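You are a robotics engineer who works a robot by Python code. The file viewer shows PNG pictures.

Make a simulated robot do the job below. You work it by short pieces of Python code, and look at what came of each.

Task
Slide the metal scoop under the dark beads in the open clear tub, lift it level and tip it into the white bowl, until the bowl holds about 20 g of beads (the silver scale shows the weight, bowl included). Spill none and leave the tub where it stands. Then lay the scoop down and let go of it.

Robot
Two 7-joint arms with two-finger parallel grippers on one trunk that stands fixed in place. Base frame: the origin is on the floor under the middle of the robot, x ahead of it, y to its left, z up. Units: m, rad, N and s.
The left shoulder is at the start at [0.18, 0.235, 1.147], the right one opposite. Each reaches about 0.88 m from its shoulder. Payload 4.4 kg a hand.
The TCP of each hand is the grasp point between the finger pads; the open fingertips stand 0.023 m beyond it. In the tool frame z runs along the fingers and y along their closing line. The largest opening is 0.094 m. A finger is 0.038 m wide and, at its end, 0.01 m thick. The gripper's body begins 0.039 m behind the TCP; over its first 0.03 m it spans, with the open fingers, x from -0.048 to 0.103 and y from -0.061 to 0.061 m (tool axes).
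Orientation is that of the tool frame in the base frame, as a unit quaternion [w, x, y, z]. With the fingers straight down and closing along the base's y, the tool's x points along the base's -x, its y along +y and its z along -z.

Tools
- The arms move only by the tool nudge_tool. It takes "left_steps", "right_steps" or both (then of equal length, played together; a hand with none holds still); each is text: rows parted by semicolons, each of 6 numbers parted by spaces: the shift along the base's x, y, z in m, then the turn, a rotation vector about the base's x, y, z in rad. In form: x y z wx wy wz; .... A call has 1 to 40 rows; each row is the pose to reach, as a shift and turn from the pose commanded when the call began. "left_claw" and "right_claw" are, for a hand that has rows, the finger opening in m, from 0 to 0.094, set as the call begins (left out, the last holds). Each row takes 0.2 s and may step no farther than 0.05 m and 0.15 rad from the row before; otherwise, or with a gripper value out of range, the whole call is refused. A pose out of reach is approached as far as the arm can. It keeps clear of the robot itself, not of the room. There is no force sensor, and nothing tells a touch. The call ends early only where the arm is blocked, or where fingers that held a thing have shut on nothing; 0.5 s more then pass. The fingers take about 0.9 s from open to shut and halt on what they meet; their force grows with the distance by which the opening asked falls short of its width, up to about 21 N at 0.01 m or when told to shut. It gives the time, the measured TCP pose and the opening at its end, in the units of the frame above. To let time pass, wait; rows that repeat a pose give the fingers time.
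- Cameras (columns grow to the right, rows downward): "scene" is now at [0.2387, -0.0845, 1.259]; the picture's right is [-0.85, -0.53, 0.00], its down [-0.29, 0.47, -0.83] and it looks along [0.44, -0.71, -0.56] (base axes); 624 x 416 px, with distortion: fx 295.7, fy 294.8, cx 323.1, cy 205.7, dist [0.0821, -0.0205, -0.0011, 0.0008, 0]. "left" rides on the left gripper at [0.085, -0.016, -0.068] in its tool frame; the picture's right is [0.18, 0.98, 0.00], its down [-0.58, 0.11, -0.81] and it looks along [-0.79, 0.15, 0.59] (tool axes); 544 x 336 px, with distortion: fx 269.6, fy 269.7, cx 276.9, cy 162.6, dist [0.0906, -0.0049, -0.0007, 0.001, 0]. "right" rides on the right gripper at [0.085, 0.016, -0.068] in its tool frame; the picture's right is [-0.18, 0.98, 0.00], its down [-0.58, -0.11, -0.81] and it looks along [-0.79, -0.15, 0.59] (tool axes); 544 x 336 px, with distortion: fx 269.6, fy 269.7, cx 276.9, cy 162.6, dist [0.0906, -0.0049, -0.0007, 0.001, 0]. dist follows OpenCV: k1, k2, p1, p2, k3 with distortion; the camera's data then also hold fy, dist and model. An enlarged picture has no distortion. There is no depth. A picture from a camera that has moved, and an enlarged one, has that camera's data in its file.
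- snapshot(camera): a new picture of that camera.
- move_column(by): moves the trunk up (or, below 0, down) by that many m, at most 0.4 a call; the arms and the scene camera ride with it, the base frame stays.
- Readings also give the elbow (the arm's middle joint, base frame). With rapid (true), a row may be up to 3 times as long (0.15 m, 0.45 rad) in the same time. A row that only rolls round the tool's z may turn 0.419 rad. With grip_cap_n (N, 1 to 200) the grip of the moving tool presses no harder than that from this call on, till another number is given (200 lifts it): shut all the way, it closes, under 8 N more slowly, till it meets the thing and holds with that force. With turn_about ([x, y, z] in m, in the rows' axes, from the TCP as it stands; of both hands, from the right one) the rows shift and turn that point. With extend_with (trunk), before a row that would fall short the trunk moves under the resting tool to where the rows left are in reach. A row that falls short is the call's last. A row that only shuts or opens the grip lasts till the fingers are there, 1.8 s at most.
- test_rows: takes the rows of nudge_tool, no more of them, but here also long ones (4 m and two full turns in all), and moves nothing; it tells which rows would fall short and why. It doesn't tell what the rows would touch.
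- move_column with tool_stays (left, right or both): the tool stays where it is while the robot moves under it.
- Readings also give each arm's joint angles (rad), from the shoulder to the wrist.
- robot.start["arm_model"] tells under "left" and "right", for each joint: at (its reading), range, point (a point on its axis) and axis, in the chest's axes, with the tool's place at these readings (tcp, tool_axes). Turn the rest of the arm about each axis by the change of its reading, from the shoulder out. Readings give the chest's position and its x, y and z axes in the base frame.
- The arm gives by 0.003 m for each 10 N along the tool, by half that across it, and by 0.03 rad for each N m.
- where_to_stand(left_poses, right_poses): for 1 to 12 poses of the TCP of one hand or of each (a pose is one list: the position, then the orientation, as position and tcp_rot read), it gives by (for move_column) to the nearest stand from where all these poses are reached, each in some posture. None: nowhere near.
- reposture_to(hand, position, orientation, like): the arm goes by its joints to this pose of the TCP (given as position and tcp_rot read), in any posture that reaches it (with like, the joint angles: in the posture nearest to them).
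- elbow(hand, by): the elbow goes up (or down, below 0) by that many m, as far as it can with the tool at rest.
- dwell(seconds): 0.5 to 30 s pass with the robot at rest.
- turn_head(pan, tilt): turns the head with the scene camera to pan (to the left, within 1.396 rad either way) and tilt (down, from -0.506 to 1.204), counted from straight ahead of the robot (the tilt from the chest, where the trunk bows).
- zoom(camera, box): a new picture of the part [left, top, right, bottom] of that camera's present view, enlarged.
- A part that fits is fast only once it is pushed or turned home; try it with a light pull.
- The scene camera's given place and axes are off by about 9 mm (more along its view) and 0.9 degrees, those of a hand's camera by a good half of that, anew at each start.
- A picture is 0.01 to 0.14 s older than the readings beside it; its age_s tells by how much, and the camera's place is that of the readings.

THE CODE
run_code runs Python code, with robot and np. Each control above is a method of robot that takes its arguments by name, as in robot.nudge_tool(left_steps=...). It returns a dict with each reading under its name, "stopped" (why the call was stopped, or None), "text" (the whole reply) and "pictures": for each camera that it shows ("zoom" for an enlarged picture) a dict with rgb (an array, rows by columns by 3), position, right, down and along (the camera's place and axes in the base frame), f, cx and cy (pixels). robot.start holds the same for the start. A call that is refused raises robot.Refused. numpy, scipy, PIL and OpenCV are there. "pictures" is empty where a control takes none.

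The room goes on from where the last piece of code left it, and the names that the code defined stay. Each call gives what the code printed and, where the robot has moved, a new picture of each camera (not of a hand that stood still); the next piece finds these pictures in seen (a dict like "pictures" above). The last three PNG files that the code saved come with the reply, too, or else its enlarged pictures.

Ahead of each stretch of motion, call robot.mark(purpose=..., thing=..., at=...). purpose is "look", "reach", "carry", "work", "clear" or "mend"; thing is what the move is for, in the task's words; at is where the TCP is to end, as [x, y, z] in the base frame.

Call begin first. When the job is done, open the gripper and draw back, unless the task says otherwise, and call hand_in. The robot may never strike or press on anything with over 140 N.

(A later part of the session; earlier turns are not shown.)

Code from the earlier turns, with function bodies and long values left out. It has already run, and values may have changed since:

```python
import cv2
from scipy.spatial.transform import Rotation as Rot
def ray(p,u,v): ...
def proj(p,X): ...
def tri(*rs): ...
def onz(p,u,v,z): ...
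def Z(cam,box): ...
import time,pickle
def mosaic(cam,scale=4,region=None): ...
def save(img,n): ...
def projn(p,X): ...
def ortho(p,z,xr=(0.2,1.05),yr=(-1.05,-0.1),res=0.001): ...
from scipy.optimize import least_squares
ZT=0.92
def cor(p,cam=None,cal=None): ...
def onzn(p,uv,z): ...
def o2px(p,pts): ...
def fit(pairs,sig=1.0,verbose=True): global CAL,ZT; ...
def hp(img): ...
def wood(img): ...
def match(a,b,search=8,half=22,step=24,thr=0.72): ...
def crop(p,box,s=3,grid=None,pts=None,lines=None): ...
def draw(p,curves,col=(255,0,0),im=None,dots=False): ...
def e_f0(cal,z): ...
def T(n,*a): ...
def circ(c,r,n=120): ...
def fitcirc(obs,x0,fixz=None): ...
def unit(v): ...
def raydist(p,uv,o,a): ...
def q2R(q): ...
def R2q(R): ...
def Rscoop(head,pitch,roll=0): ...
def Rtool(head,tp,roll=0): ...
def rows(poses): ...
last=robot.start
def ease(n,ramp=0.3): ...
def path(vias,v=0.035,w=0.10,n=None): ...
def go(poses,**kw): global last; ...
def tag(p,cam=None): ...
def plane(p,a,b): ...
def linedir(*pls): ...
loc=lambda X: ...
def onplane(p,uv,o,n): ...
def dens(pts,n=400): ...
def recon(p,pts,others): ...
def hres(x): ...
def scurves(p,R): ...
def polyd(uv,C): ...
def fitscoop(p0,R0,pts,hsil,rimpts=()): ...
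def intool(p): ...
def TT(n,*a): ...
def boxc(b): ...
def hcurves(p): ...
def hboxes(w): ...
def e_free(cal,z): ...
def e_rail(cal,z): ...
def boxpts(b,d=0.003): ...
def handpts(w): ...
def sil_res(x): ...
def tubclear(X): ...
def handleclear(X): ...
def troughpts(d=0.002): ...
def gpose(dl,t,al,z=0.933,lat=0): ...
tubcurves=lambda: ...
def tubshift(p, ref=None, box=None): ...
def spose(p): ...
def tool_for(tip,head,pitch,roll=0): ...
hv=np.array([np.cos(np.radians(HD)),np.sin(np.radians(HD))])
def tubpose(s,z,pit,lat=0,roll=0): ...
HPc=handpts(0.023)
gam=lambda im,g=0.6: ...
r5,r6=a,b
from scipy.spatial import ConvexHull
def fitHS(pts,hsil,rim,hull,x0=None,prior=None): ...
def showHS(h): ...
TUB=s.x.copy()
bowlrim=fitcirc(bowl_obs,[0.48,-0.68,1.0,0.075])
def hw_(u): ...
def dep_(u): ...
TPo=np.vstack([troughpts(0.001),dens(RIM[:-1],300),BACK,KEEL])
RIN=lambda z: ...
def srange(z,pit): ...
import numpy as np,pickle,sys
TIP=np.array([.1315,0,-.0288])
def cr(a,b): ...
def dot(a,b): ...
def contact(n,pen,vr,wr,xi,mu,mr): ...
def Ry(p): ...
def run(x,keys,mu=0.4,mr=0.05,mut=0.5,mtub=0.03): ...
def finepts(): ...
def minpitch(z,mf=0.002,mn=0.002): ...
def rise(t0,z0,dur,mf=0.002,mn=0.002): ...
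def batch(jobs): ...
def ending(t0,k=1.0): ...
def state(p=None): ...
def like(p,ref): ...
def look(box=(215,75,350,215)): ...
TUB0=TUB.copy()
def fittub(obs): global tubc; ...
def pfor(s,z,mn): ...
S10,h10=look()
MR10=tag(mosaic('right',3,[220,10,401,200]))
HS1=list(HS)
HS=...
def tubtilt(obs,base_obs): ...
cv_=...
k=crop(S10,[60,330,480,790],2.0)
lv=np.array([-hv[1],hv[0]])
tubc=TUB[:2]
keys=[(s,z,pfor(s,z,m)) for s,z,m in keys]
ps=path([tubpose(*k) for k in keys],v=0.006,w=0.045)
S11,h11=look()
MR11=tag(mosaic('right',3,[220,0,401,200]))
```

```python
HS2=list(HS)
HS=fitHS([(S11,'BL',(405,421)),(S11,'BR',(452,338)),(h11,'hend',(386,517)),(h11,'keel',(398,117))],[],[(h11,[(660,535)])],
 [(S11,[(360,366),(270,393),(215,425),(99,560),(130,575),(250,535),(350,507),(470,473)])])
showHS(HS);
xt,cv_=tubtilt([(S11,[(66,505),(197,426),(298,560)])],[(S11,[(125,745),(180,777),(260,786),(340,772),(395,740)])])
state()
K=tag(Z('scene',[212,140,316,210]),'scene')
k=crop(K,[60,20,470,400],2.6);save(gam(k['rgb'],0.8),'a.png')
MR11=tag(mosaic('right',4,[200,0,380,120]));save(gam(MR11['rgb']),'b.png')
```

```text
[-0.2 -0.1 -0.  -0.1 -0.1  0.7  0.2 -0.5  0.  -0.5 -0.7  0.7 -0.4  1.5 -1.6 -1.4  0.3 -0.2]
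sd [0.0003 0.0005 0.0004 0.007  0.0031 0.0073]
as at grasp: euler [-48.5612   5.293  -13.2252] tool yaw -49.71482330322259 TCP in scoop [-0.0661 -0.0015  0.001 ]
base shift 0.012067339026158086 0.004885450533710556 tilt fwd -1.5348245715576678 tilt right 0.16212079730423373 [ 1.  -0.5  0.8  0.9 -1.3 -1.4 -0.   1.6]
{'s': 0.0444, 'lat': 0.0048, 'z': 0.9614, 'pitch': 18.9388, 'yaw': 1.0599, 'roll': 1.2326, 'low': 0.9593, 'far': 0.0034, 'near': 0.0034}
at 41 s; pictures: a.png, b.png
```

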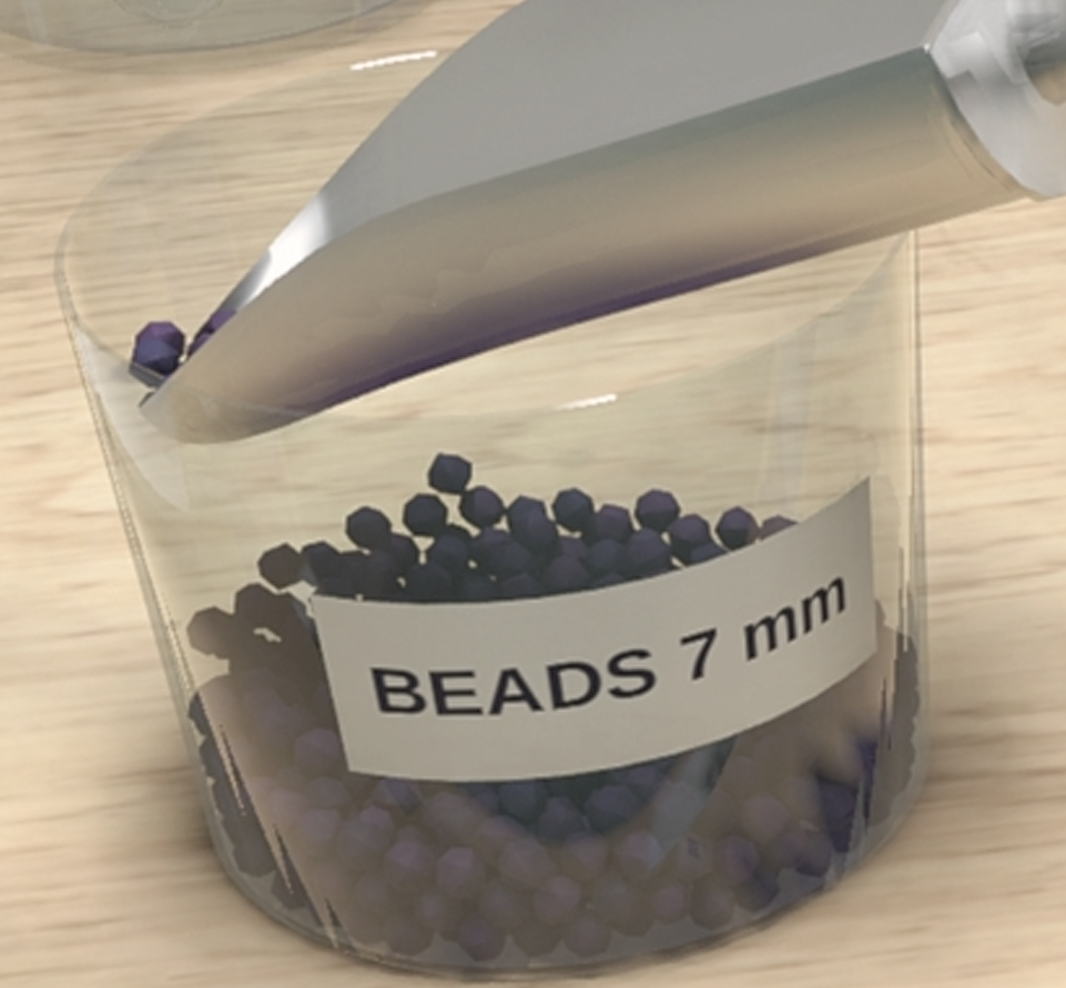

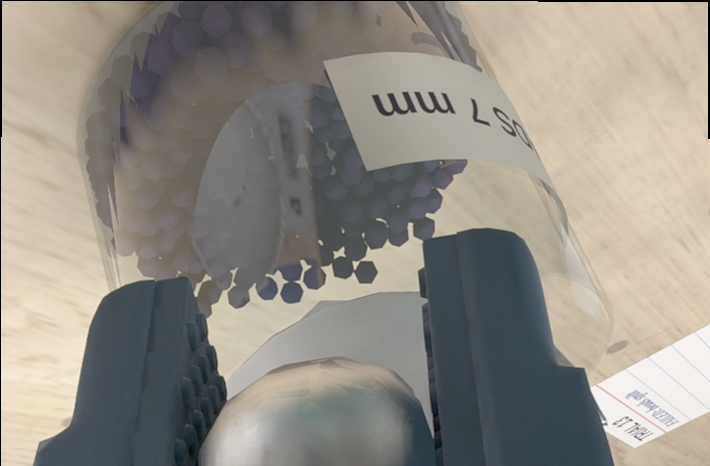

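```python
TUB[:2]=TUB0[:2]+0.0122*hv+0.004*lv;tubc=TUB[:2]
def bowlclear(X):
    r=np.linalg.norm(X[:,:2]-bowlrim[:2],axis=1)-bowlrim[3];h=X[:,2]-bowlrim[2]
    return np.where((r>0)&(h>0),np.hypot(r,h),np.maximum(r,h)).min()
ps=path([tubpose(0.041,0.974,13.5,lat=0.002),tubpose(0.031,0.987,6,lat=0.001,roll=-2),tubpose(0.019,1.007,-3,roll=-6),tubpose(0.008,1.05,-12,roll=-13)],v=0.011,w=0.06)
for p,R in ps: state(dict(tcp=p,R=R));print('   bowl',round(bowlclear(p+R.apply(HPc)),3),round((p+R.apply(HPc))[:,2].min(),3))
print(robot.test_rows(right_steps=rows(ps))['text'])
robot.mark(purpose='carry',thing='dark beads in the metal scoop',at=list(ps[-1][0]))
r=go(ps);state()
S12,h12=look((215,75,350,215))
```

```text
{'s': 0.0453, 'lat': 0.0035, 'z': 0.9632, 'pitch': 18.2163, 'yaw': 1.0877, 'roll': 0.8629, 'low': 0.9611, 'far': 0.0037, 'near': 0.0051}
   bowl 0.063 1.02
{'s': 0.044, 'lat': 0.0028, 'z': 0.967, 'pitch': 16.6225, 'yaw': 0.5867, 'roll': 0.6278, 'low': 0.9649, 'far': 0.0054, 'near': 0.0079}
   bowl 0.062 1.019
{'s': 0.0417, 'lat': 0.002, 'z': 0.9725, 'pitch': 14.2045, 'yaw': 0.0661, 'roll': 0.1656, 'low': 0.97, 'far': 0.008, 'near': 0.0106}
   bowl 0.059 1.016
{'s': 0.0384, 'lat': 0.002, 'z': 0.9782, 'pitch': 11.2619, 'yaw': -0.0532, 'roll': -0.5082, 'low': 0.9754, 'far': 0.0111, 'near': 0.0143}
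   bowl 0.054 1.013
{'s': 0.0341, 'lat': 0.0015, 'z': 0.9832, 'pitch': 8.1765, 'yaw': -0.0016, 'roll': -1.2499, 'low': 0.98, 'far': 0.0165, 'near': 0.0146}
   bowl 0.049 1.007
{'s': 0.03, 'lat': 0.0008, 'z': 0.9885, 'pitch': 5.231, 'yaw': -0.0148, 'roll': -2.3262, 'low': 0.9849, 'far': 0.0229, 'near': 0.0272}
   bowl 0.044 1.003
{'s': 0.0259, 'lat': 0.0002, 'z': 0.9937, 'pitch': 2.3312, 'yaw': -0.0285, 'roll': -3.5837, 'low': 0.9898}
   bowl 0.039 0.997
{'s': 0.0219, 'lat': -0.0001, 'z': 0.9998, 'pitch': -0.5606, 'yaw': -0.0086, 'roll': -4.8775, 'low': 0.9937}
   bowl 0.035 0.987
{'s': 0.0186, 'lat': 0.0, 'z': 1.0084, 'pitch': -3.4032, 'yaw': -0.0013, 'roll': -6.1943, 'low': 0.9958}
   bowl 0.033 0.98
{'s': 0.0154, 'lat': 0.0002, 'z': 1.0188, 'pitch': -6.0738, 'yaw': -0.0153, 'roll': -7.7956, 'low': 1.0}
   bowl 0.034 0.975
{'s': 0.0124, 'lat': 0.0002, 'z': 1.0298, 'pitch': -8.4626, 'yaw': -0.0235, 'roll': -9.6653, 'low': 1.0056}
   bowl 0.036 0.973
{'s': 0.01, 'lat': 0.0001, 'z': 1.04, 'pitch': -10.3581, 'yaw': -0.0177, 'roll': -11.3902, 'low': 1.0115}
   bowl 0.037 0.973
{'s': 0.0085, 'lat': 0.0, 'z': 1.0473, 'pitch': -11.5792, 'yaw': -0.0058, 'roll': -12.5806, 'low': 1.016}
   bowl 0.039 0.973
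{'s': 0.008, 'lat': 0.0, 'z': 1.05, 'pitch': -12.0, 'yaw': 0.0, 'roll': -13.0, 'low': 1.0177}
   bowl 0.039 0.974
every row is in reach
t 43.7 stopped None pos [0.4764, -0.5478, 1.0371] err [ 0.0009  0.0007 -0.0006] [ 0.0012 -0.0007  0.002 ] w 0.0222 q [-0.166, 0.965, 0.977, 2.101, 1.682, -1.161, -0.408] elbow [0.0452, -0.5658, 0.9635]
{'s': 0.0091, 'lat': 0.0007, 'z': 1.0496, 'pitch': -12.0647, 'yaw': 0.1009, 'roll': -12.9305, 'low': 1.0172}
tub shift (np.float64(-9.9), np.float64(0.6), 0.61)
at 44 s; pictures: scene, right, a.png, b.png
```

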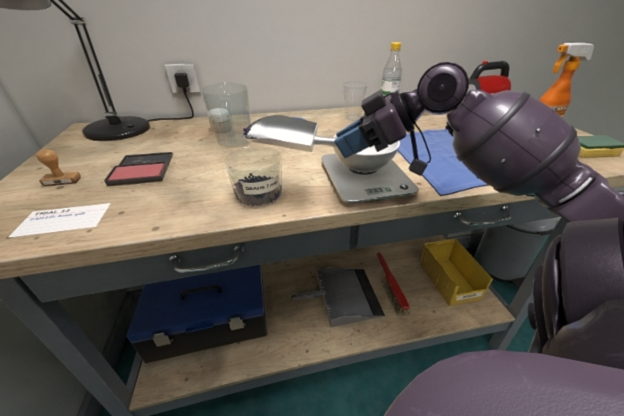

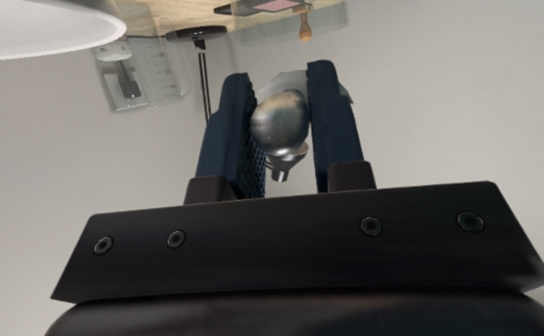

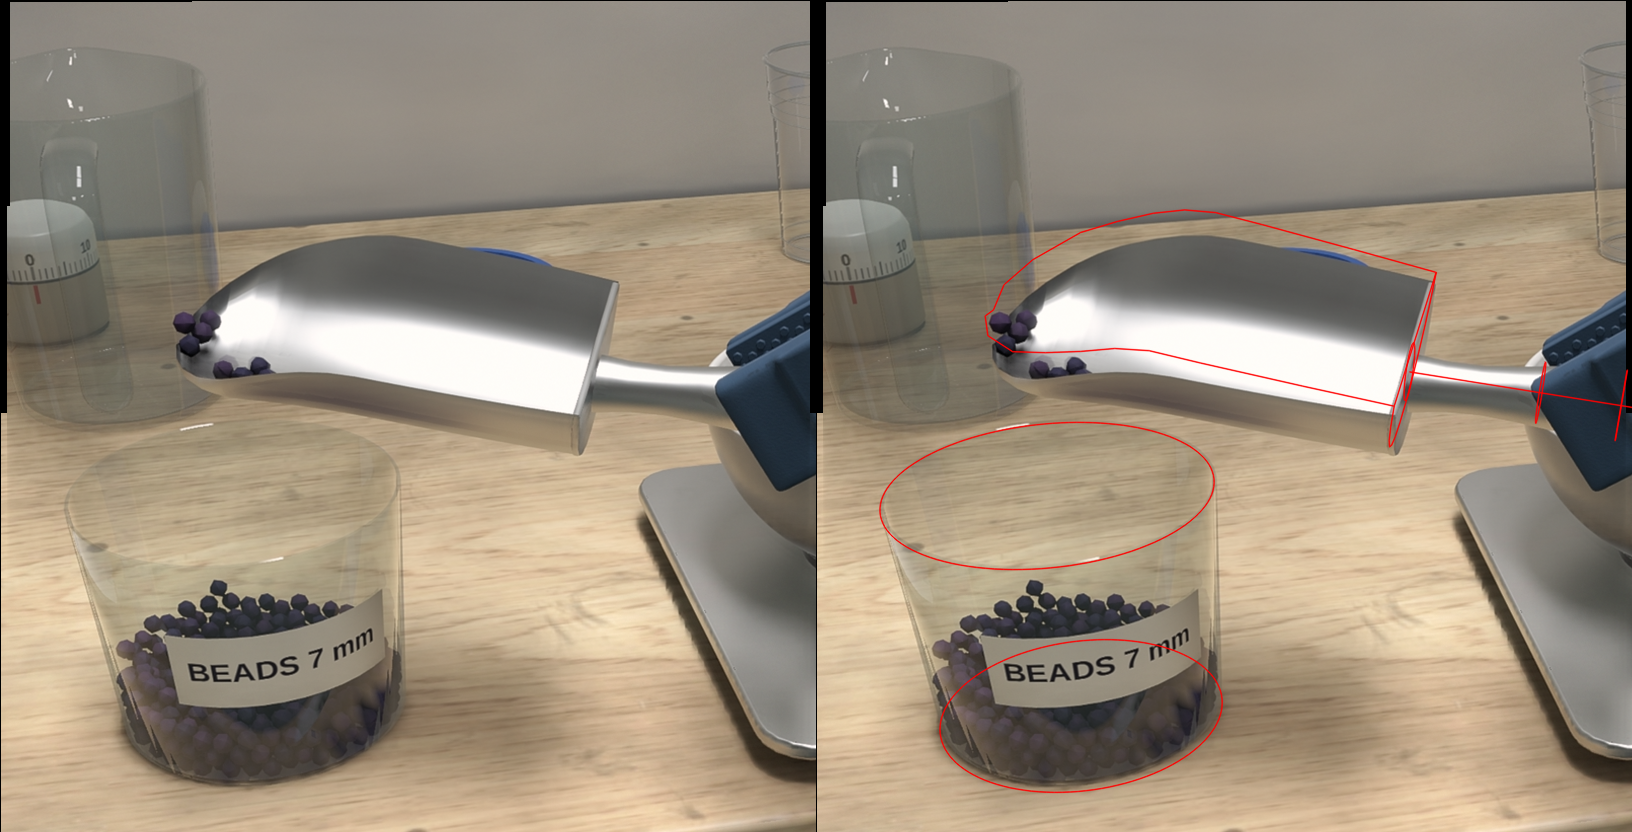

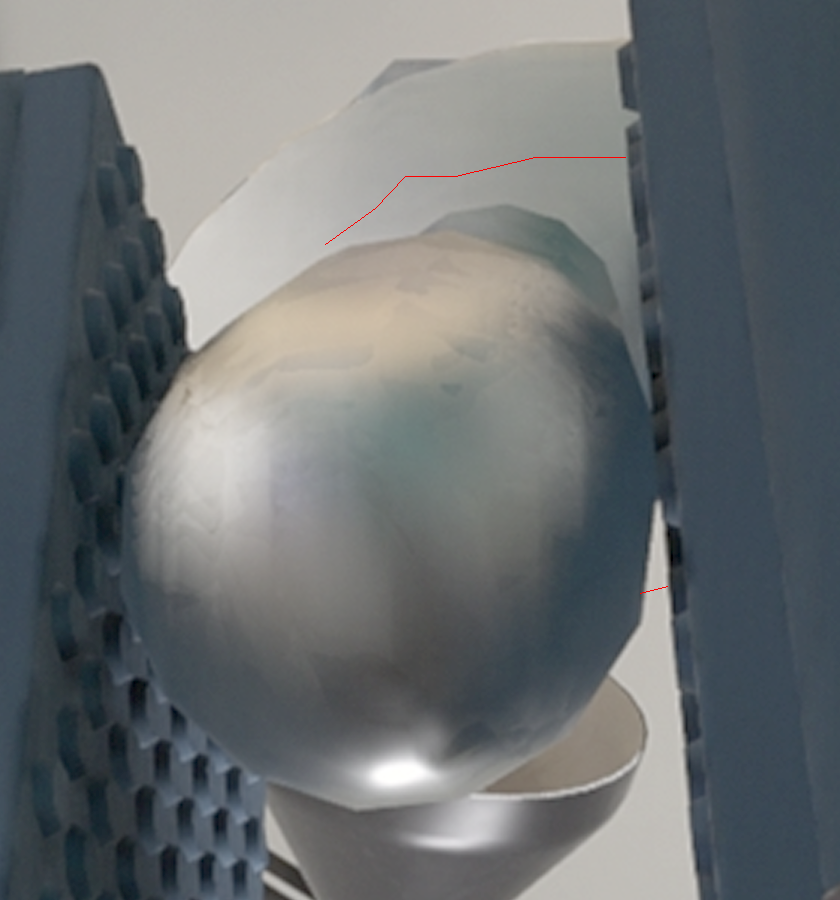

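```python
HS3=list(HS)
HS=fitHS([(S12,'BL',(579,414)),(S12,'BR',(619,282)),(h12,'hend',(388,535)),(h12,'keel',(392,60))],[],[(h12,[(655,498)])],
 [(S12,[(520,259),(400,237),(320,242),(250,268),(177,355),(200,385),(300,405),(450,432),(580,455)])])
showHS(HS);state()
HB_=15;bv=np.array([np.cos(np.radians(HB_)),np.sin(np.radians(HB_))])
def bowlpose(s,z,pit,roll=0): return tool_for(np.r_[bowlrim[:2]+s*bv,z],HB_,pit,roll)
def rimclear(X):
    r=np.linalg.norm(X[:,:2]-bowlrim[:2],axis=1)-(bowlrim[3]-0.002);h=X[:,2]-(bowlrim[2]-0.001)
    return np.hypot(r,h).min()-0.002
def chk(ps):
    for p,R in ps:
        o,Rs=spose(dict(tcp=p,R=R));X=o+Rs.apply(TPo);Hh=p+R.apply(HPc)
        print(p,o+Rs.apply(TIP),Rs.as_euler('ZYX',degrees=True).round(0),'rim %.3f hand-bowl %.3f tub %.3f hand-tub %.3f low %.3f'%(rimclear(X),bowlclear(Hh),tubclear(X),tubclear(Hh),min(X[:,2].min(),Hh[:,2].min())))
ps=path([bowlpose(0.008,1.04,-7,-8),bowlpose(0.004,1.01,6,-3),bowlpose(0.004,0.98,22)],v=0.02,w=0.06)
chk(ps);print(robot.test_rows(right_steps=rows(ps))['text'])
robot.mark(purpose='carry',thing='dark beads in the metal scoop',at=list(ps[-1][0]))
r=go(ps)
def lookb():
    S=tag(mosaic('scene',6,[320,90,470,205]));Hh=tag(Z('right',[225,40,345,170]),'right')
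    save(np.hstack([S['rgb'],draw(S,scurves(*spose(S)))]),'a.png')
    h=like(Hh,r6);save(gam(h['rgb']),'b.png');return S,h
S13,h13=lookb()
```

```text
[-0.3  0.7  0.1  0.5  0.5  0.8  0.2  0.2  0.   0.5 -1.   0.1  0.4 -0.5  0.8  0.  -0.5 -0.1 -1.1]
sd [0.0003 0.0004 0.0003 0.0074 0.004  0.007 ]
as at grasp: euler [-49.183    8.0528 -12.9771] tool yaw -49.71482330322259 TCP in scoop [-0.0657 -0.0009  0.0023]
{'s': 0.0092, 'lat': -0.0022, 'z': 1.0389, 'pitch': -9.3014, 'yaw': -0.5006, 'roll': -12.6005, 'low': 1.0127}
[ 0.4732 -0.5509  1.0377] [ 0.6576 -0.4742  1.0393] [ 24.  -9. -13.] rim 0.070 hand-bowl 0.038 tub 0.036 hand-tub 0.123 low 0.974
[ 0.4664 -0.5577  1.0377] [ 0.6512 -0.4822  1.0395] [ 24.  -9. -12.] rim 0.063 hand-bowl 0.033 tub 0.038 hand-tub 0.131 low 0.973
[ 0.4557 -0.5686  1.0377] [ 0.6412 -0.4948  1.0397] [ 23.  -9. -12.] rim 0.052 hand-bowl 0.028 tub 0.040 hand-tub 0.144 low 0.973
[ 0.4417 -0.5828  1.0378] [ 0.6281 -0.5113  1.04  ] [ 23.  -9. -12.] rim 0.041 hand-bowl 0.025 tub 0.044 hand-tub 0.161 low 0.973
[ 0.4253 -0.5994  1.038 ] [ 0.6128 -0.5307  1.0404] [ 22.  -9. -12.] rim 0.032 hand-bowl 0.024 tub 0.051 hand-tub 0.181 low 0.973
[ 0.4078 -0.6173  1.0384] [ 0.5964 -0.5516  1.0407] [ 21. -10. -11.] rim 0.028 hand-bowl 0.026 tub 0.064 hand-tub 0.204 low 0.974
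[ 0.3902 -0.6355  1.0388] [ 0.5797 -0.5727  1.041 ] [ 20.  -9. -11.] rim 0.028 hand-bowl 0.032 tub 0.082 hand-tub 0.227 low 0.974
[ 0.3735 -0.6528  1.0394] [ 0.564  -0.593   1.0413] [ 19.  -9. -11.] rim 0.028 hand-bowl 0.044 tub 0.103 hand-tub 0.249 low 0.975
[ 0.3585 -0.6684  1.0401] [ 0.5498 -0.6113  1.0414] [ 18.  -9. -10.] rim 0.029 hand-bowl 0.058 tub 0.123 hand-tub 0.270 low 0.976
[ 0.3455 -0.6821  1.0409] [ 0.5375 -0.6273  1.0415] [ 17.  -9. -10.] rim 0.031 hand-bowl 0.071 tub 0.142 hand-tub 0.288 low 0.977
[ 0.3346 -0.6938  1.0419] [ 0.5272 -0.641   1.0414] [17. -9. -9.] rim 0.033 hand-bowl 0.083 tub 0.157 hand-tub 0.303 low 0.979
[ 0.326  -0.7032  1.0429] [ 0.519  -0.6521  1.0412] [16. -8. -9.] rim 0.035 hand-bowl 0.093 tub 0.170 hand-tub 0.315 low 0.981
[ 0.3197 -0.7103  1.0441] [ 0.513  -0.6606  1.0409] [16. -8. -9.] rim 0.037 hand-bowl 0.100 tub 0.180 hand-tub 0.324 low 0.983
[ 0.3158 -0.715   1.0453] [ 0.5094 -0.6662  1.0405] [15. -8. -8.] rim 0.038 hand-bowl 0.105 tub 0.186 hand-tub 0.330 low 0.985
[ 0.3145 -0.717   1.0466] [ 0.5082 -0.6687  1.04  ] [15. -7. -8.] rim 0.038 hand-bowl 0.107 tub 0.188 hand-tub 0.332 low 0.987
[ 0.3148 -0.7178  1.0489] [ 0.5081 -0.6696  1.0364] [15. -5. -7.] rim 0.037 hand-bowl 0.108 tub 0.188 hand-tub 0.333 low 0.993
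[ 0.3154 -0.7184  1.0525] [ 0.5077 -0.6699  1.0287] [15. -2. -6.] rim 0.034 hand-bowl 0.108 tub 0.187 hand-tub 0.333 low 1.003
[ 0.3164 -0.7188  1.0567] [ 0.5064 -0.6699  1.0195] [15.  2. -5.] rim 0.030 hand-bowl 0.109 tub 0.186 hand-tub 0.333 low 1.015
[ 0.3176 -0.719   1.0609] [ 0.5046 -0.6698  1.0111] [15.  5. -3.] rim 0.027 hand-bowl 0.110 tub 0.185 hand-tub 0.333 low 1.008
[ 0.3194 -0.7188  1.0648] [ 0.5033 -0.6697  1.0045] [15.  9. -2.] rim 0.024 hand-bowl 0.110 tub 0.185 hand-tub 0.332 low 1.001
[ 0.3225 -0.7184  1.0687] [ 0.5029 -0.6696  0.9984] [15. 12. -1.] rim 0.022 hand-bowl 0.109 tub 0.184 hand-tub 0.330 low 0.996
[ 0.3264 -0.7177  1.0725] [ 0.5031 -0.6696  0.9929] [15. 15. -1.] rim 0.020 hand-bowl 0.108 tub 0.183 hand-tub 0.327 low 0.990
[ 0.3304 -0.7169  1.0759] [ 0.5034 -0.6696  0.9883] [15. 17. -1.] rim 0.019 hand-bowl 0.108 tub 0.182 hand-tub 0.324 low 0.986
[ 0.3339 -0.7161  1.0787] [ 0.5038 -0.6697  0.9846] [15. 19. -0.] rim 0.018 hand-bowl 0.107 tub 0.182 hand-tub 0.322 low 0.983
[ 0.3367 -0.7155  1.0809] [ 0.5041 -0.6697  0.9821] [15. 21. -0.] rim 0.018 hand-bowl 0.106 tub 0.181 hand-tub 0.320 low 0.980
[ 0.3385 -0.7151  1.0822] [ 0.5043 -0.6697  0.9805] [15. 22. -0.] rim 0.018 hand-bowl 0.106 tub 0.181 hand-tub 0.318 low 0.979
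[ 0.3391 -0.7149  1.0827] [ 0.5043 -0.6698  0.98  ] [15. 22. -0.] rim 0.018 hand-bowl 0.106 tub 0.181 hand-tub 0.318 low 0.978
every row is in reach
t 51.1 stopped None pos [0.3389, -0.7143, 1.0825] err [-0.0002  0.0006 -0.0002] [-0.0052 -0.0017 -0.0036] w 0.0222 q [-0.602, 1.164, 1.346, 1.646, 1.874, -1.665, -0.459] elbow [-0.0014, -0.5882, 1.0986]
at 51 s; pictures: scene, right, a.png, b.png
```

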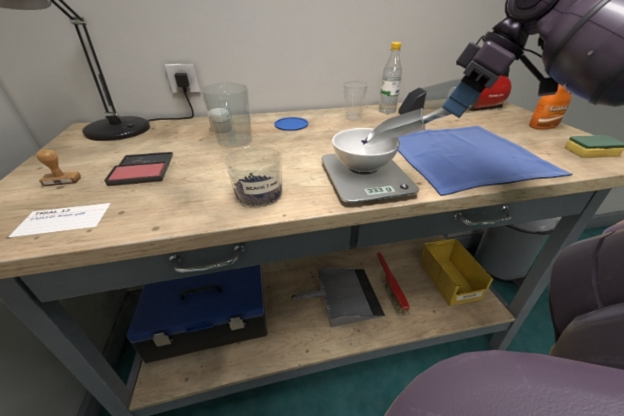

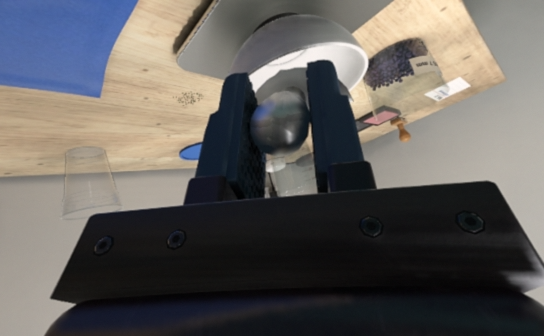

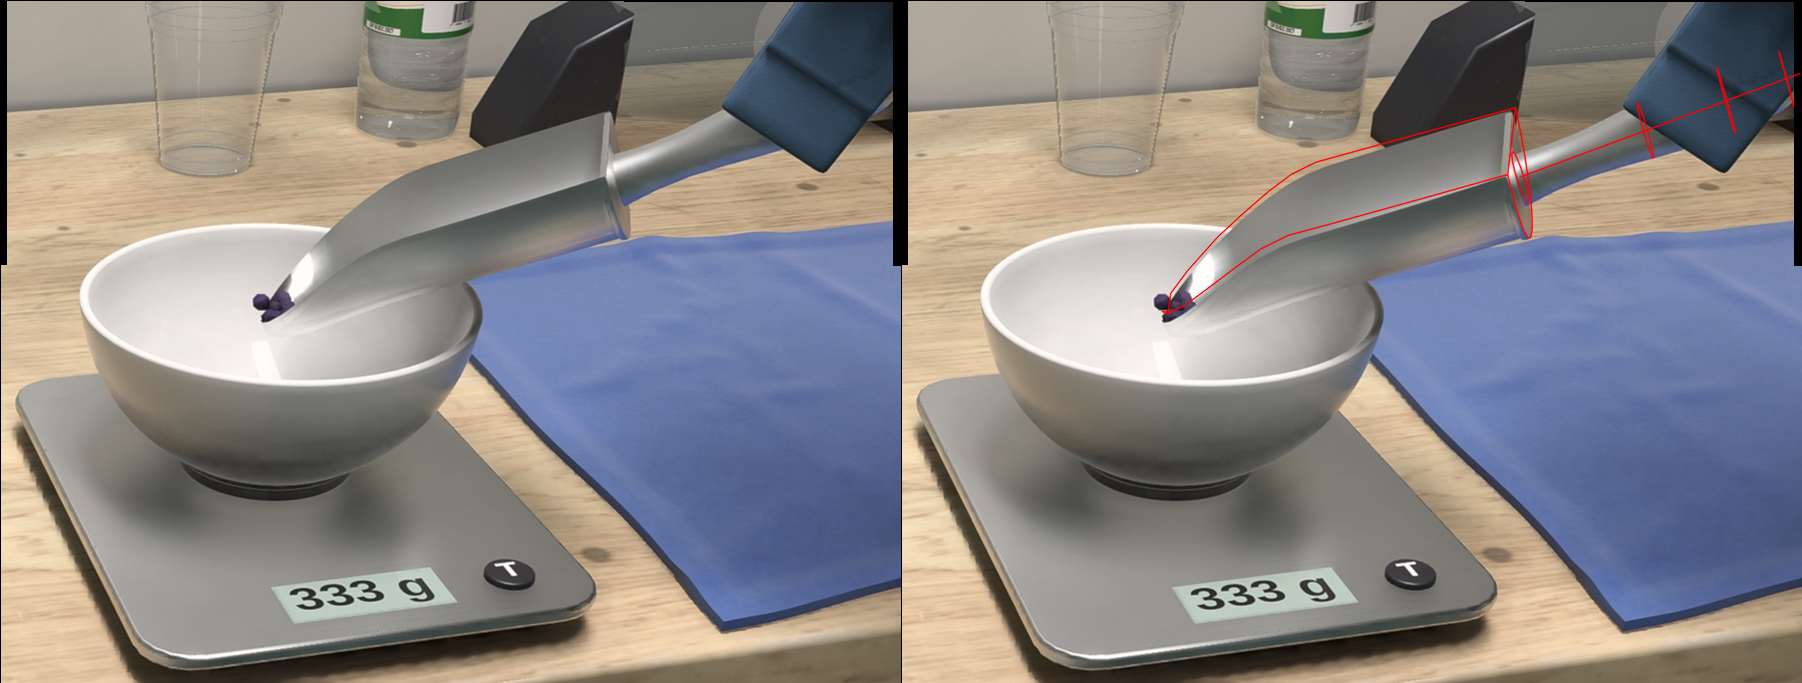

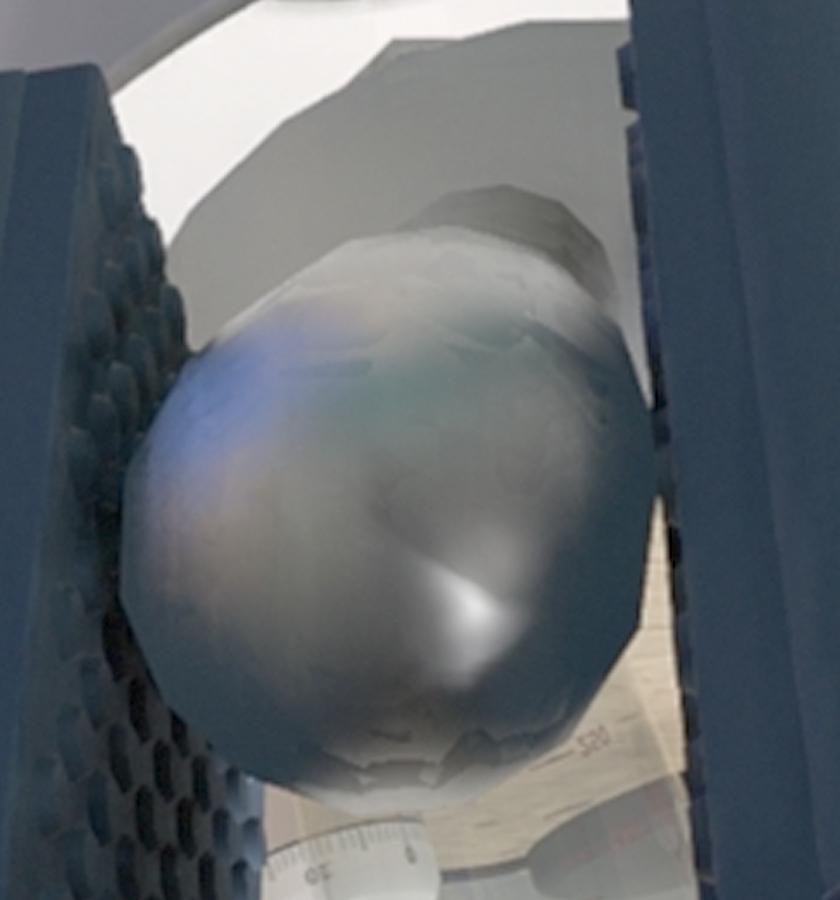

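```python
HS=fitHS([(S13,'BL',(604,177)),(S13,'BR',(610,111)),(h13,'hend',(388,538)),(h13,'keel',(390,40))],[],[],
 [(S13,[(520,137),(410,171),(360,200),(310,248),(263,322),(290,336),(500,270),(629,239)])])
showHS(HS)
def beadpix(im):
    f=im.astype(int);return (f[...,2]>f[...,1]+8)&(f[...,0]>=f[...,1]-2)&(f.sum(2)<330)
def lipbeads(p):
    o,R=spose(p);u=projn(cor(p),o+R.apply(TIP)).astype(int)
    return int(beadpix(p['rgb'][u[1]-40:u[1]+15,u[0]-25:u[0]+60]).sum())
print(lipbeads(S13))
ims=[]
robot.mark(purpose='work',thing='dark beads into the white bowl',at=list(bowlpose(0.004,0.972,40)[0]))
for pit in (30,37,44):
    r=go(path([bowlpose(0.004,0.975,pit)],v=0.02,w=0.05))
    z=tag(Z('scene',[320,124,436,201]),'scene');ims.append(z['rgb']);n=lipbeads(z);print(pit,n)
    if n<15: break
save(np.hstack(ims),'a.png')
```

```text
[ 0.2  0.2 -0.5 -0.5  0.7  0.6  0.3 -0.5 -0.3 -0.5  0.8  0.7 -0.6  1.5 -2.1  0.2 -0.9]
sd [0.0003 0.0005 0.0003 0.0071 0.0033 0.0076]
as at grasp: euler [-48.5391   9.6893 -13.4713] tool yaw -49.71482330322259 TCP in scoop [-0.067  -0.0008  0.0008]
716
t 52.7 stopped None pos [0.3517, -0.7112, 1.0984] err [-0.001  -0.     -0.0015] [-0.001   0.0031  0.0007] w 0.0222 q [-0.648, 1.248, 1.365, 1.627, 1.857, -1.723, -0.384] elbow [0.0144, -0.6009, 1.1282]
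30 406
t 54.1 stopped None pos [0.3673, -0.7054, 1.1175] err [-0.0013  0.0015 -0.0006] [-0.0005 -0.001   0.002 ] w 0.0222 q [-0.688, 1.342, 1.389, 1.593, 1.843, -1.796, -0.328] elbow [0.0416, -0.6066, 1.1581]
37 295
t 55.5 stopped None pos [0.3851, -0.7029, 1.132] err [-0.0013 -0.0008 -0.0022] [ 0.0005 -0.0032  0.0017] w 0.0222 q [-0.721, 1.44, 1.403, 1.543, 1.826, -1.873, -0.288] elbow [0.0692, -0.6096, 1.1794]
44 163
at 56 s; pictures: scene, right, a.png
```

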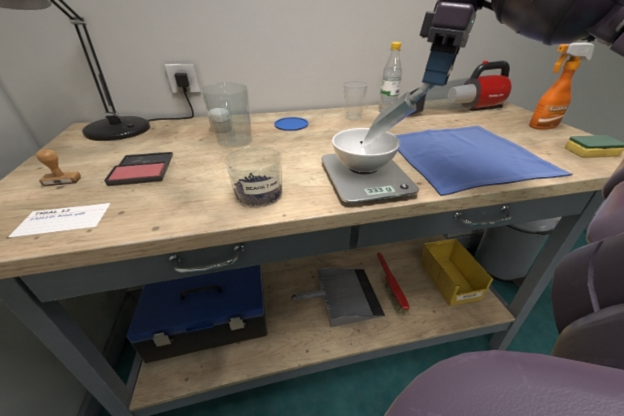

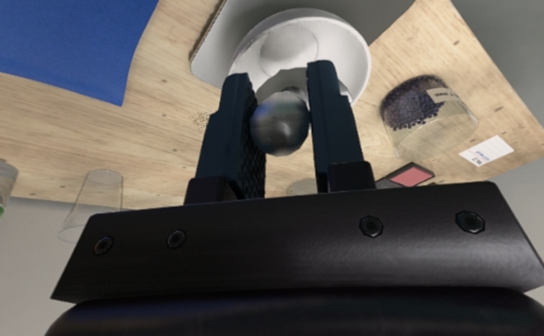

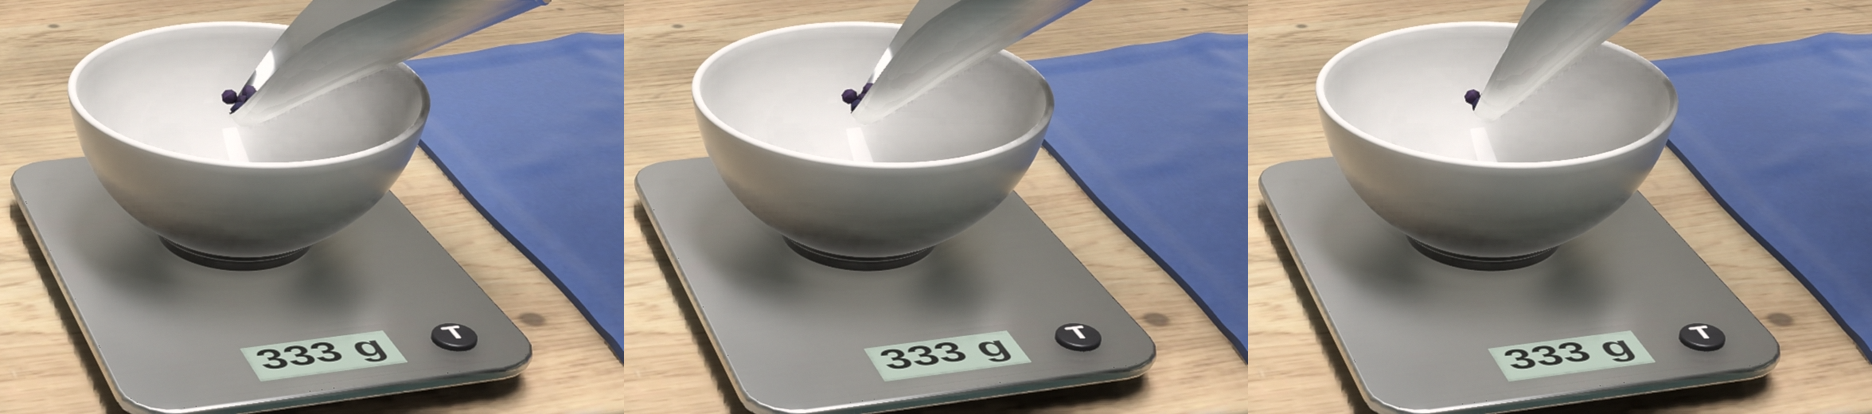

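```python
print(robot.test_rows(right_steps=rows([bowlpose(0.002,0.968,53),bowlpose(0.0,0.962,62),bowlpose(-0.004,0.96,70),bowlpose(-0.008,0.96,80)]))['text'])
robot.mark(purpose='work',thing='dark beads into the white bowl',at=list(bowlpose(0.002,0.968,54)[0]))
r=go(path([bowlpose(0.002,0.968,54)],v=0.02,w=0.05))
def gb():
    z=tag(Z('scene',[320,124,436,201]),'scene');y=tag(Z('right',[215,0,395,111]),'right')
    im=np.zeros((414,624+544,3),np.uint8);im[:z['rgb'].shape[0],:z['rgb'].shape[1]]=z['rgb'][:414];im[:y['rgb'].shape[0],624:624+y['rgb'].shape[1]]=y['rgb']
    save(cv2.resize(im,None,fx=1.5,fy=1.5,interpolation=cv2.INTER_CUBIC),'a.png');return z,y
z,y=gb()
```

```text
right hand would fall short: row 3, 4 (row 3: joint 1, 6 at its end (1 is at the shoulder); short by 0.015 m and 0.087 rad; another posture of the arm reaches the last pose; with extend_with the robot looks for a place from which the rows are in reach)
t 61.0 stopped None pos [0.4128, -0.6962, 1.1463] err [-0.0002 -0.0012  0.0003] [ 0.0001 -0.0046 -0.0006] w 0.0222 q [-0.759, 1.578, 1.396, 1.466, 1.798, -1.976, -0.244] elbow [0.1114, -0.6139, 1.2063]
at 61 s; pictures: scene, right, a.png
```

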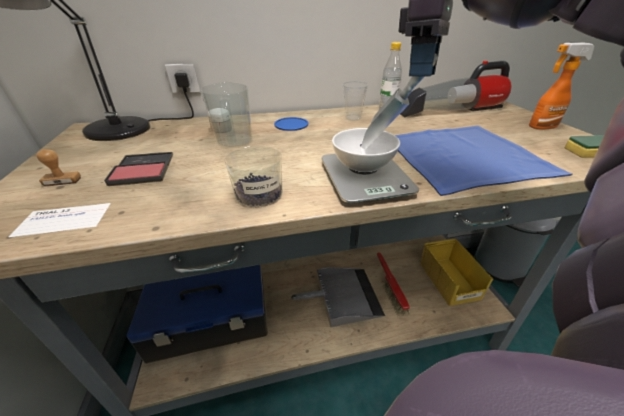

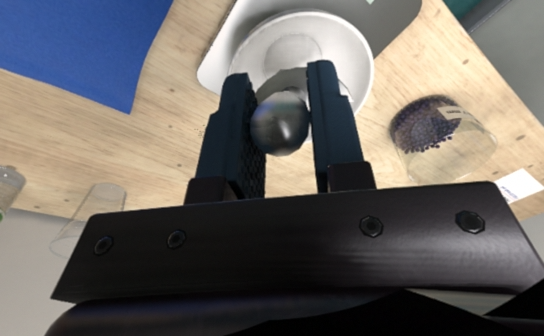

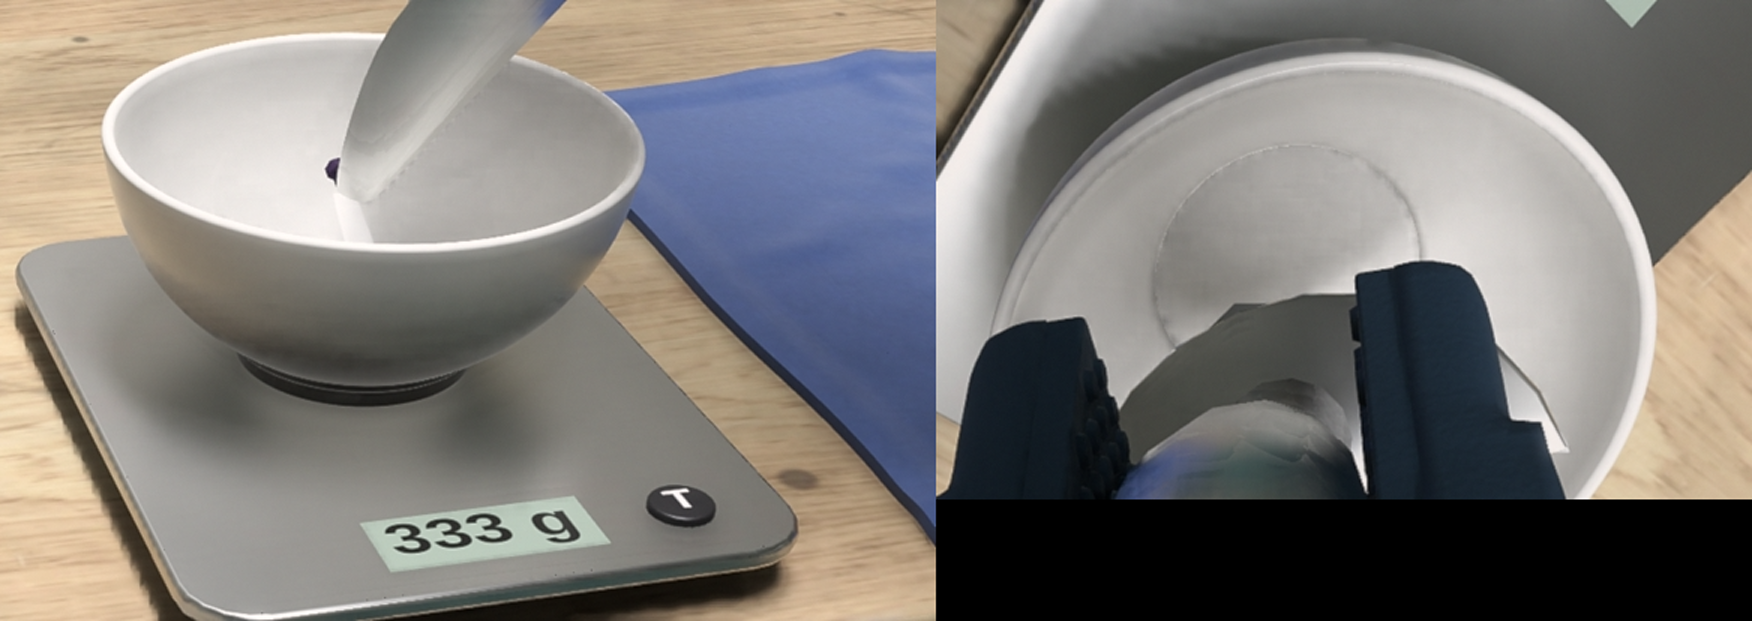

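```python
def bowlpose(s,z,pit,roll=0,hd=None):
    hd=HB_ if hd is None else hd;b=np.array([np.cos(np.radians(hd)),np.sin(np.radians(hd))])
    return tool_for(np.r_[bowlrim[:2]+s*b,z],hd,pit,roll)
for hd in (15,35,55,75):
    print(hd,robot.test_rows(right_steps=rows([bowlpose(0,0.955,p,0,hd) for p in (58,62,66,70,75,80,85)]))['text'][:110])
AM=robot.start['arm_model']['right']
def fk(q):
    pts=np.array(AM['point']+[AM['tcp']],float);ax=np.array(AM['axis'],float);Rt=np.array(AM['tool_axes'],float)
    for i in range(7):
        R=Rot.from_rotvec(unit(ax[i])*(q[i]-AM['at'][i]));pts[i+1:]=pts[i]+R.apply(pts[i+1:]-pts[i])
        if i<6: ax[i+1:]=R.apply(ax[i+1:])
        Rt=R.apply(Rt)
    C=np.array(last['chest axes']);return np.array(last['chest position'])+pts@C,Rot.from_matrix((Rt@C).T)
P,R=fk(last['right_joint angles']);print(P,R2q(R),last['right_tcp_rot'])
z,y=gb()
```

```text
15 right hand would fall short: row 4, 5, 6, 7 (row 4: joint 1, 6 at its end (1 is at the shoulder); short by 0.0
35 right hand would fall short: row 4, 5, 6, 7 (row 4: joint 1, 6 at its end (1 is at the shoulder); short by 0.0
55 right hand would fall short: row 6, 7 (row 6: joint 1, 6 at its end (1 is at the shoulder); short by 0.02 m an
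75 every row is in reach
[[ 0.1495 -0.1707  1.127 ]
 [ 0.1379 -0.2429  1.1381]
 [ 0.121  -0.3526  1.1554]
 [ 0.112  -0.6119  1.2044]
 [ 0.2075 -0.6651  1.2399]
 [ 0.4276 -0.7135  1.3068]
 [ 0.4223 -0.7075  1.2524]
 [ 0.4121 -0.6955  1.1466]] [np.float64(-0.04600102583906207), np.float64(-0.029967606936666707), np.float64(0.9968363958654292), np.float64(0.05747215007518682)] [-0.045, -0.03, 0.997, 0.058]
at 61 s; pictures: scene, a.png
```

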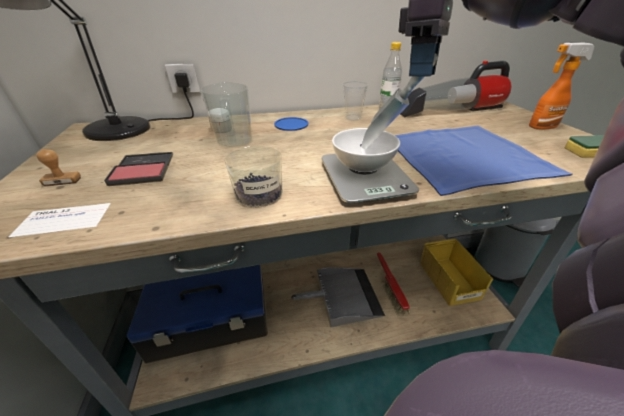

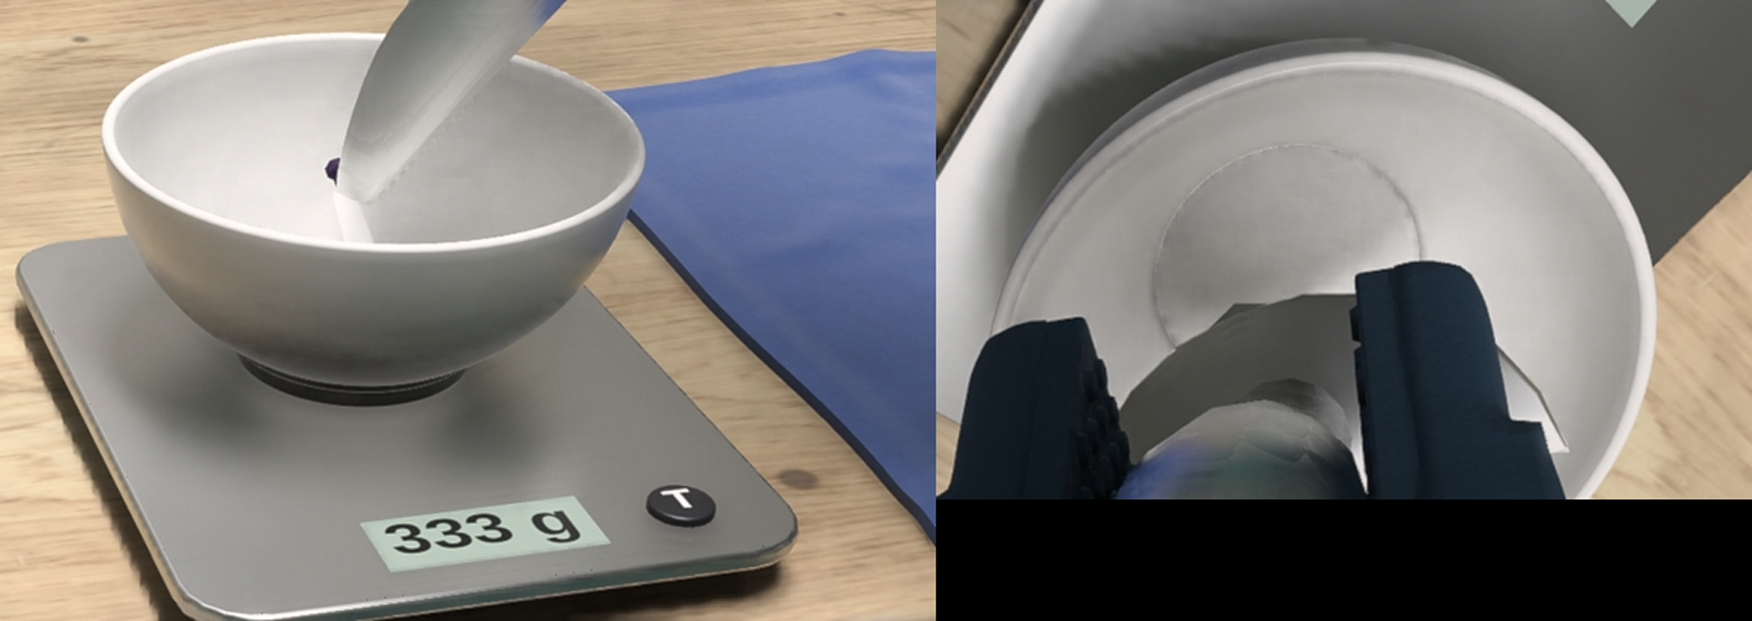

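```python
ps=path([bowlpose(0,0.962,64,0,70)],v=0.025,w=0.12);chk(ps[::3])
robot.mark(purpose='work',thing='dark beads into the white bowl',at=list(ps[-1][0]))
r=go(ps)
z,y=gb()
```

```text
[ 0.4148 -0.6959  1.1462] [ 0.5029 -0.6695  0.9678] [16. 54. -0.] rim 0.037 hand-bowl 0.134 tub 0.174 hand-tub 0.279 low 0.967
[ 0.435  -0.7057  1.1484] [ 0.5058 -0.663   0.9655] [31. 57. -2.] rim 0.032 hand-bowl 0.135 tub 0.175 hand-tub 0.276 low 0.965
[ 0.4585 -0.7172  1.151 ] [ 0.5043 -0.6628  0.9633] [50. 61. -2.] rim 0.032 hand-bowl 0.137 tub 0.184 hand-tub 0.276 low 0.963
[ 0.4787 -0.7269  1.1532] [ 0.5008 -0.6698  0.9621] [68. 64. -0.] rim 0.036 hand-bowl 0.139 tub 0.183 hand-tub 0.277 low 0.962
t 63.6 stopped None pos [0.4802, -0.7281, 1.1513] err [-0.0003 -0.0003 -0.0021] [-0.0031 -0.0025 -0.0031] w 0.0222 q [-0.782, 1.799, 1.325, 1.283, 1.543, -1.932, -1.269] elbow [0.189, -0.6032, 1.2336]
at 64 s; pictures: scene, right, a.png
```

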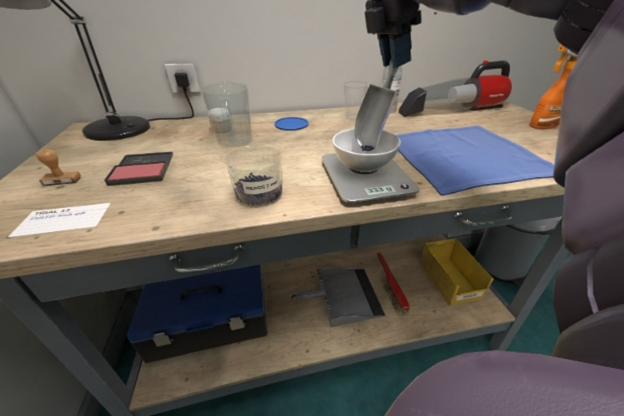

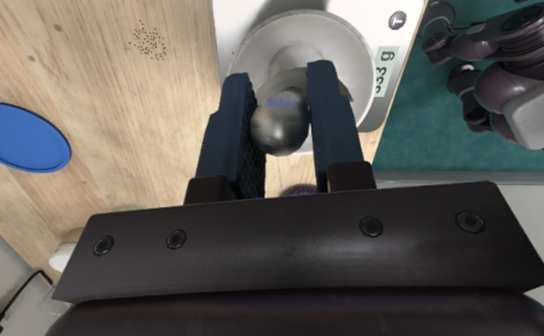

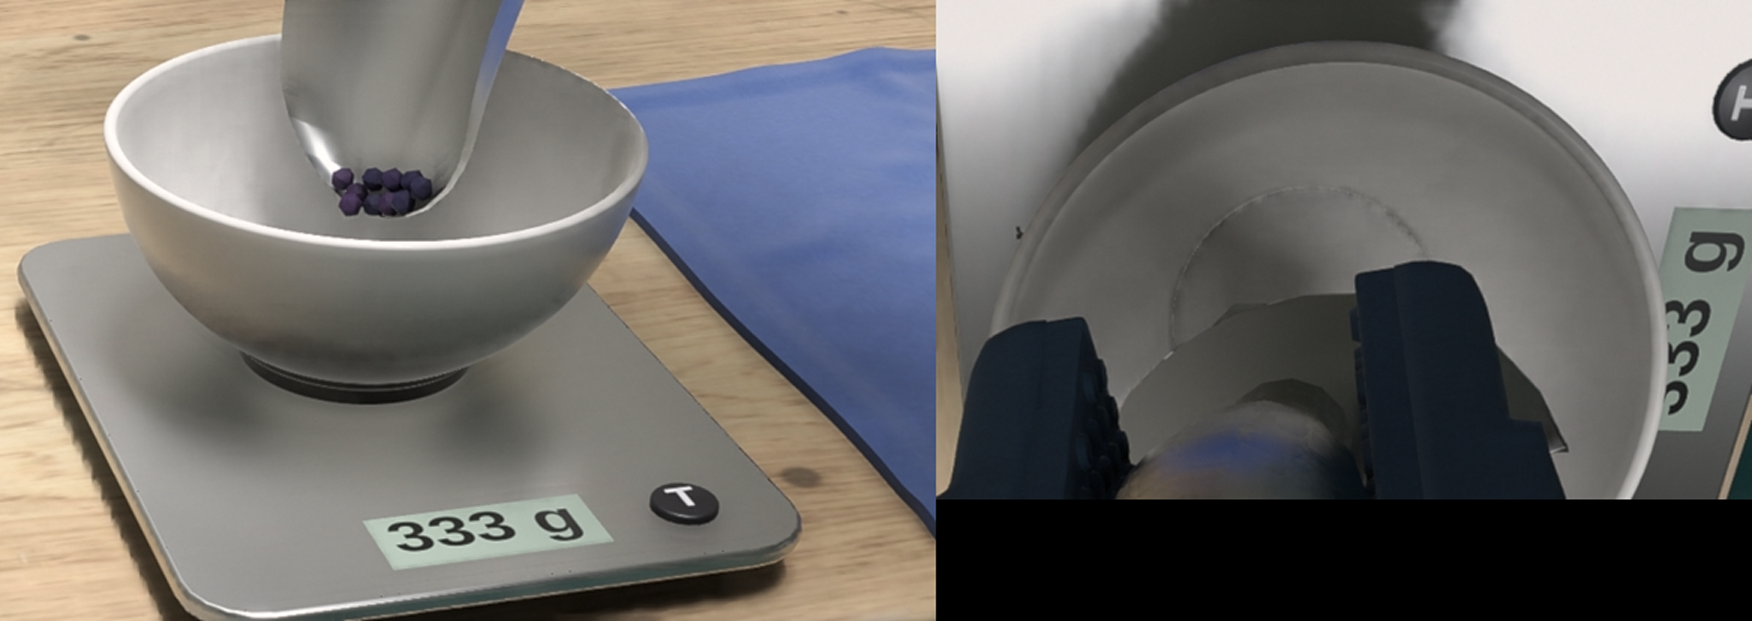

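```python
zz=tag(Z('scene',[335,118,405,165]),'scene');save(cv2.resize(gam(zz['rgb']),None,fx=1.5,fy=1.5,interpolation=cv2.INTER_CUBIC),'b.png');ZL64=zz
for hd in (70,80,90):
    print(hd,robot.test_rows(right_steps=rows([bowlpose(0,0.96,p,0,hd) for p in (70,75,80,85,90,95,100,110)]))['text'][:110])
ps=path([bowlpose(-0.002,0.96,77,0,78)],v=0.025,w=0.06)
robot.mark(purpose='work',thing='dark beads into the white bowl',at=list(ps[-1][0]))
r=go(ps);time.sleep(1)
z,y=gb()
```

```text
70 right hand would fall short: row 4, 5, 6, 7, 8 (row 4: joint 1, 6 at its end (1 is at the shoulder); short by 
80 right hand would fall short: row 6, 7, 8 (row 6: joint 1, 6 at its end (1 is at the shoulder); short by 0.014 
90 right hand would fall short: row 8 (row 8: joint 1, 6 at its end (1 is at the shoulder); short by 0.03 m and 0
t 65.2 stopped None pos [0.4969, -0.6867, 1.1581] err [-0.0006  0.0017 -0.002 ] [-0.001   0.0027 -0.0043] w 0.0222 q [-0.771, 1.813, 1.337, 1.496, 1.367, -1.97, -1.227] elbow [0.1928, -0.6022, 1.2367]
at 66 s; pictures: scene, right, b.png, a.png
```

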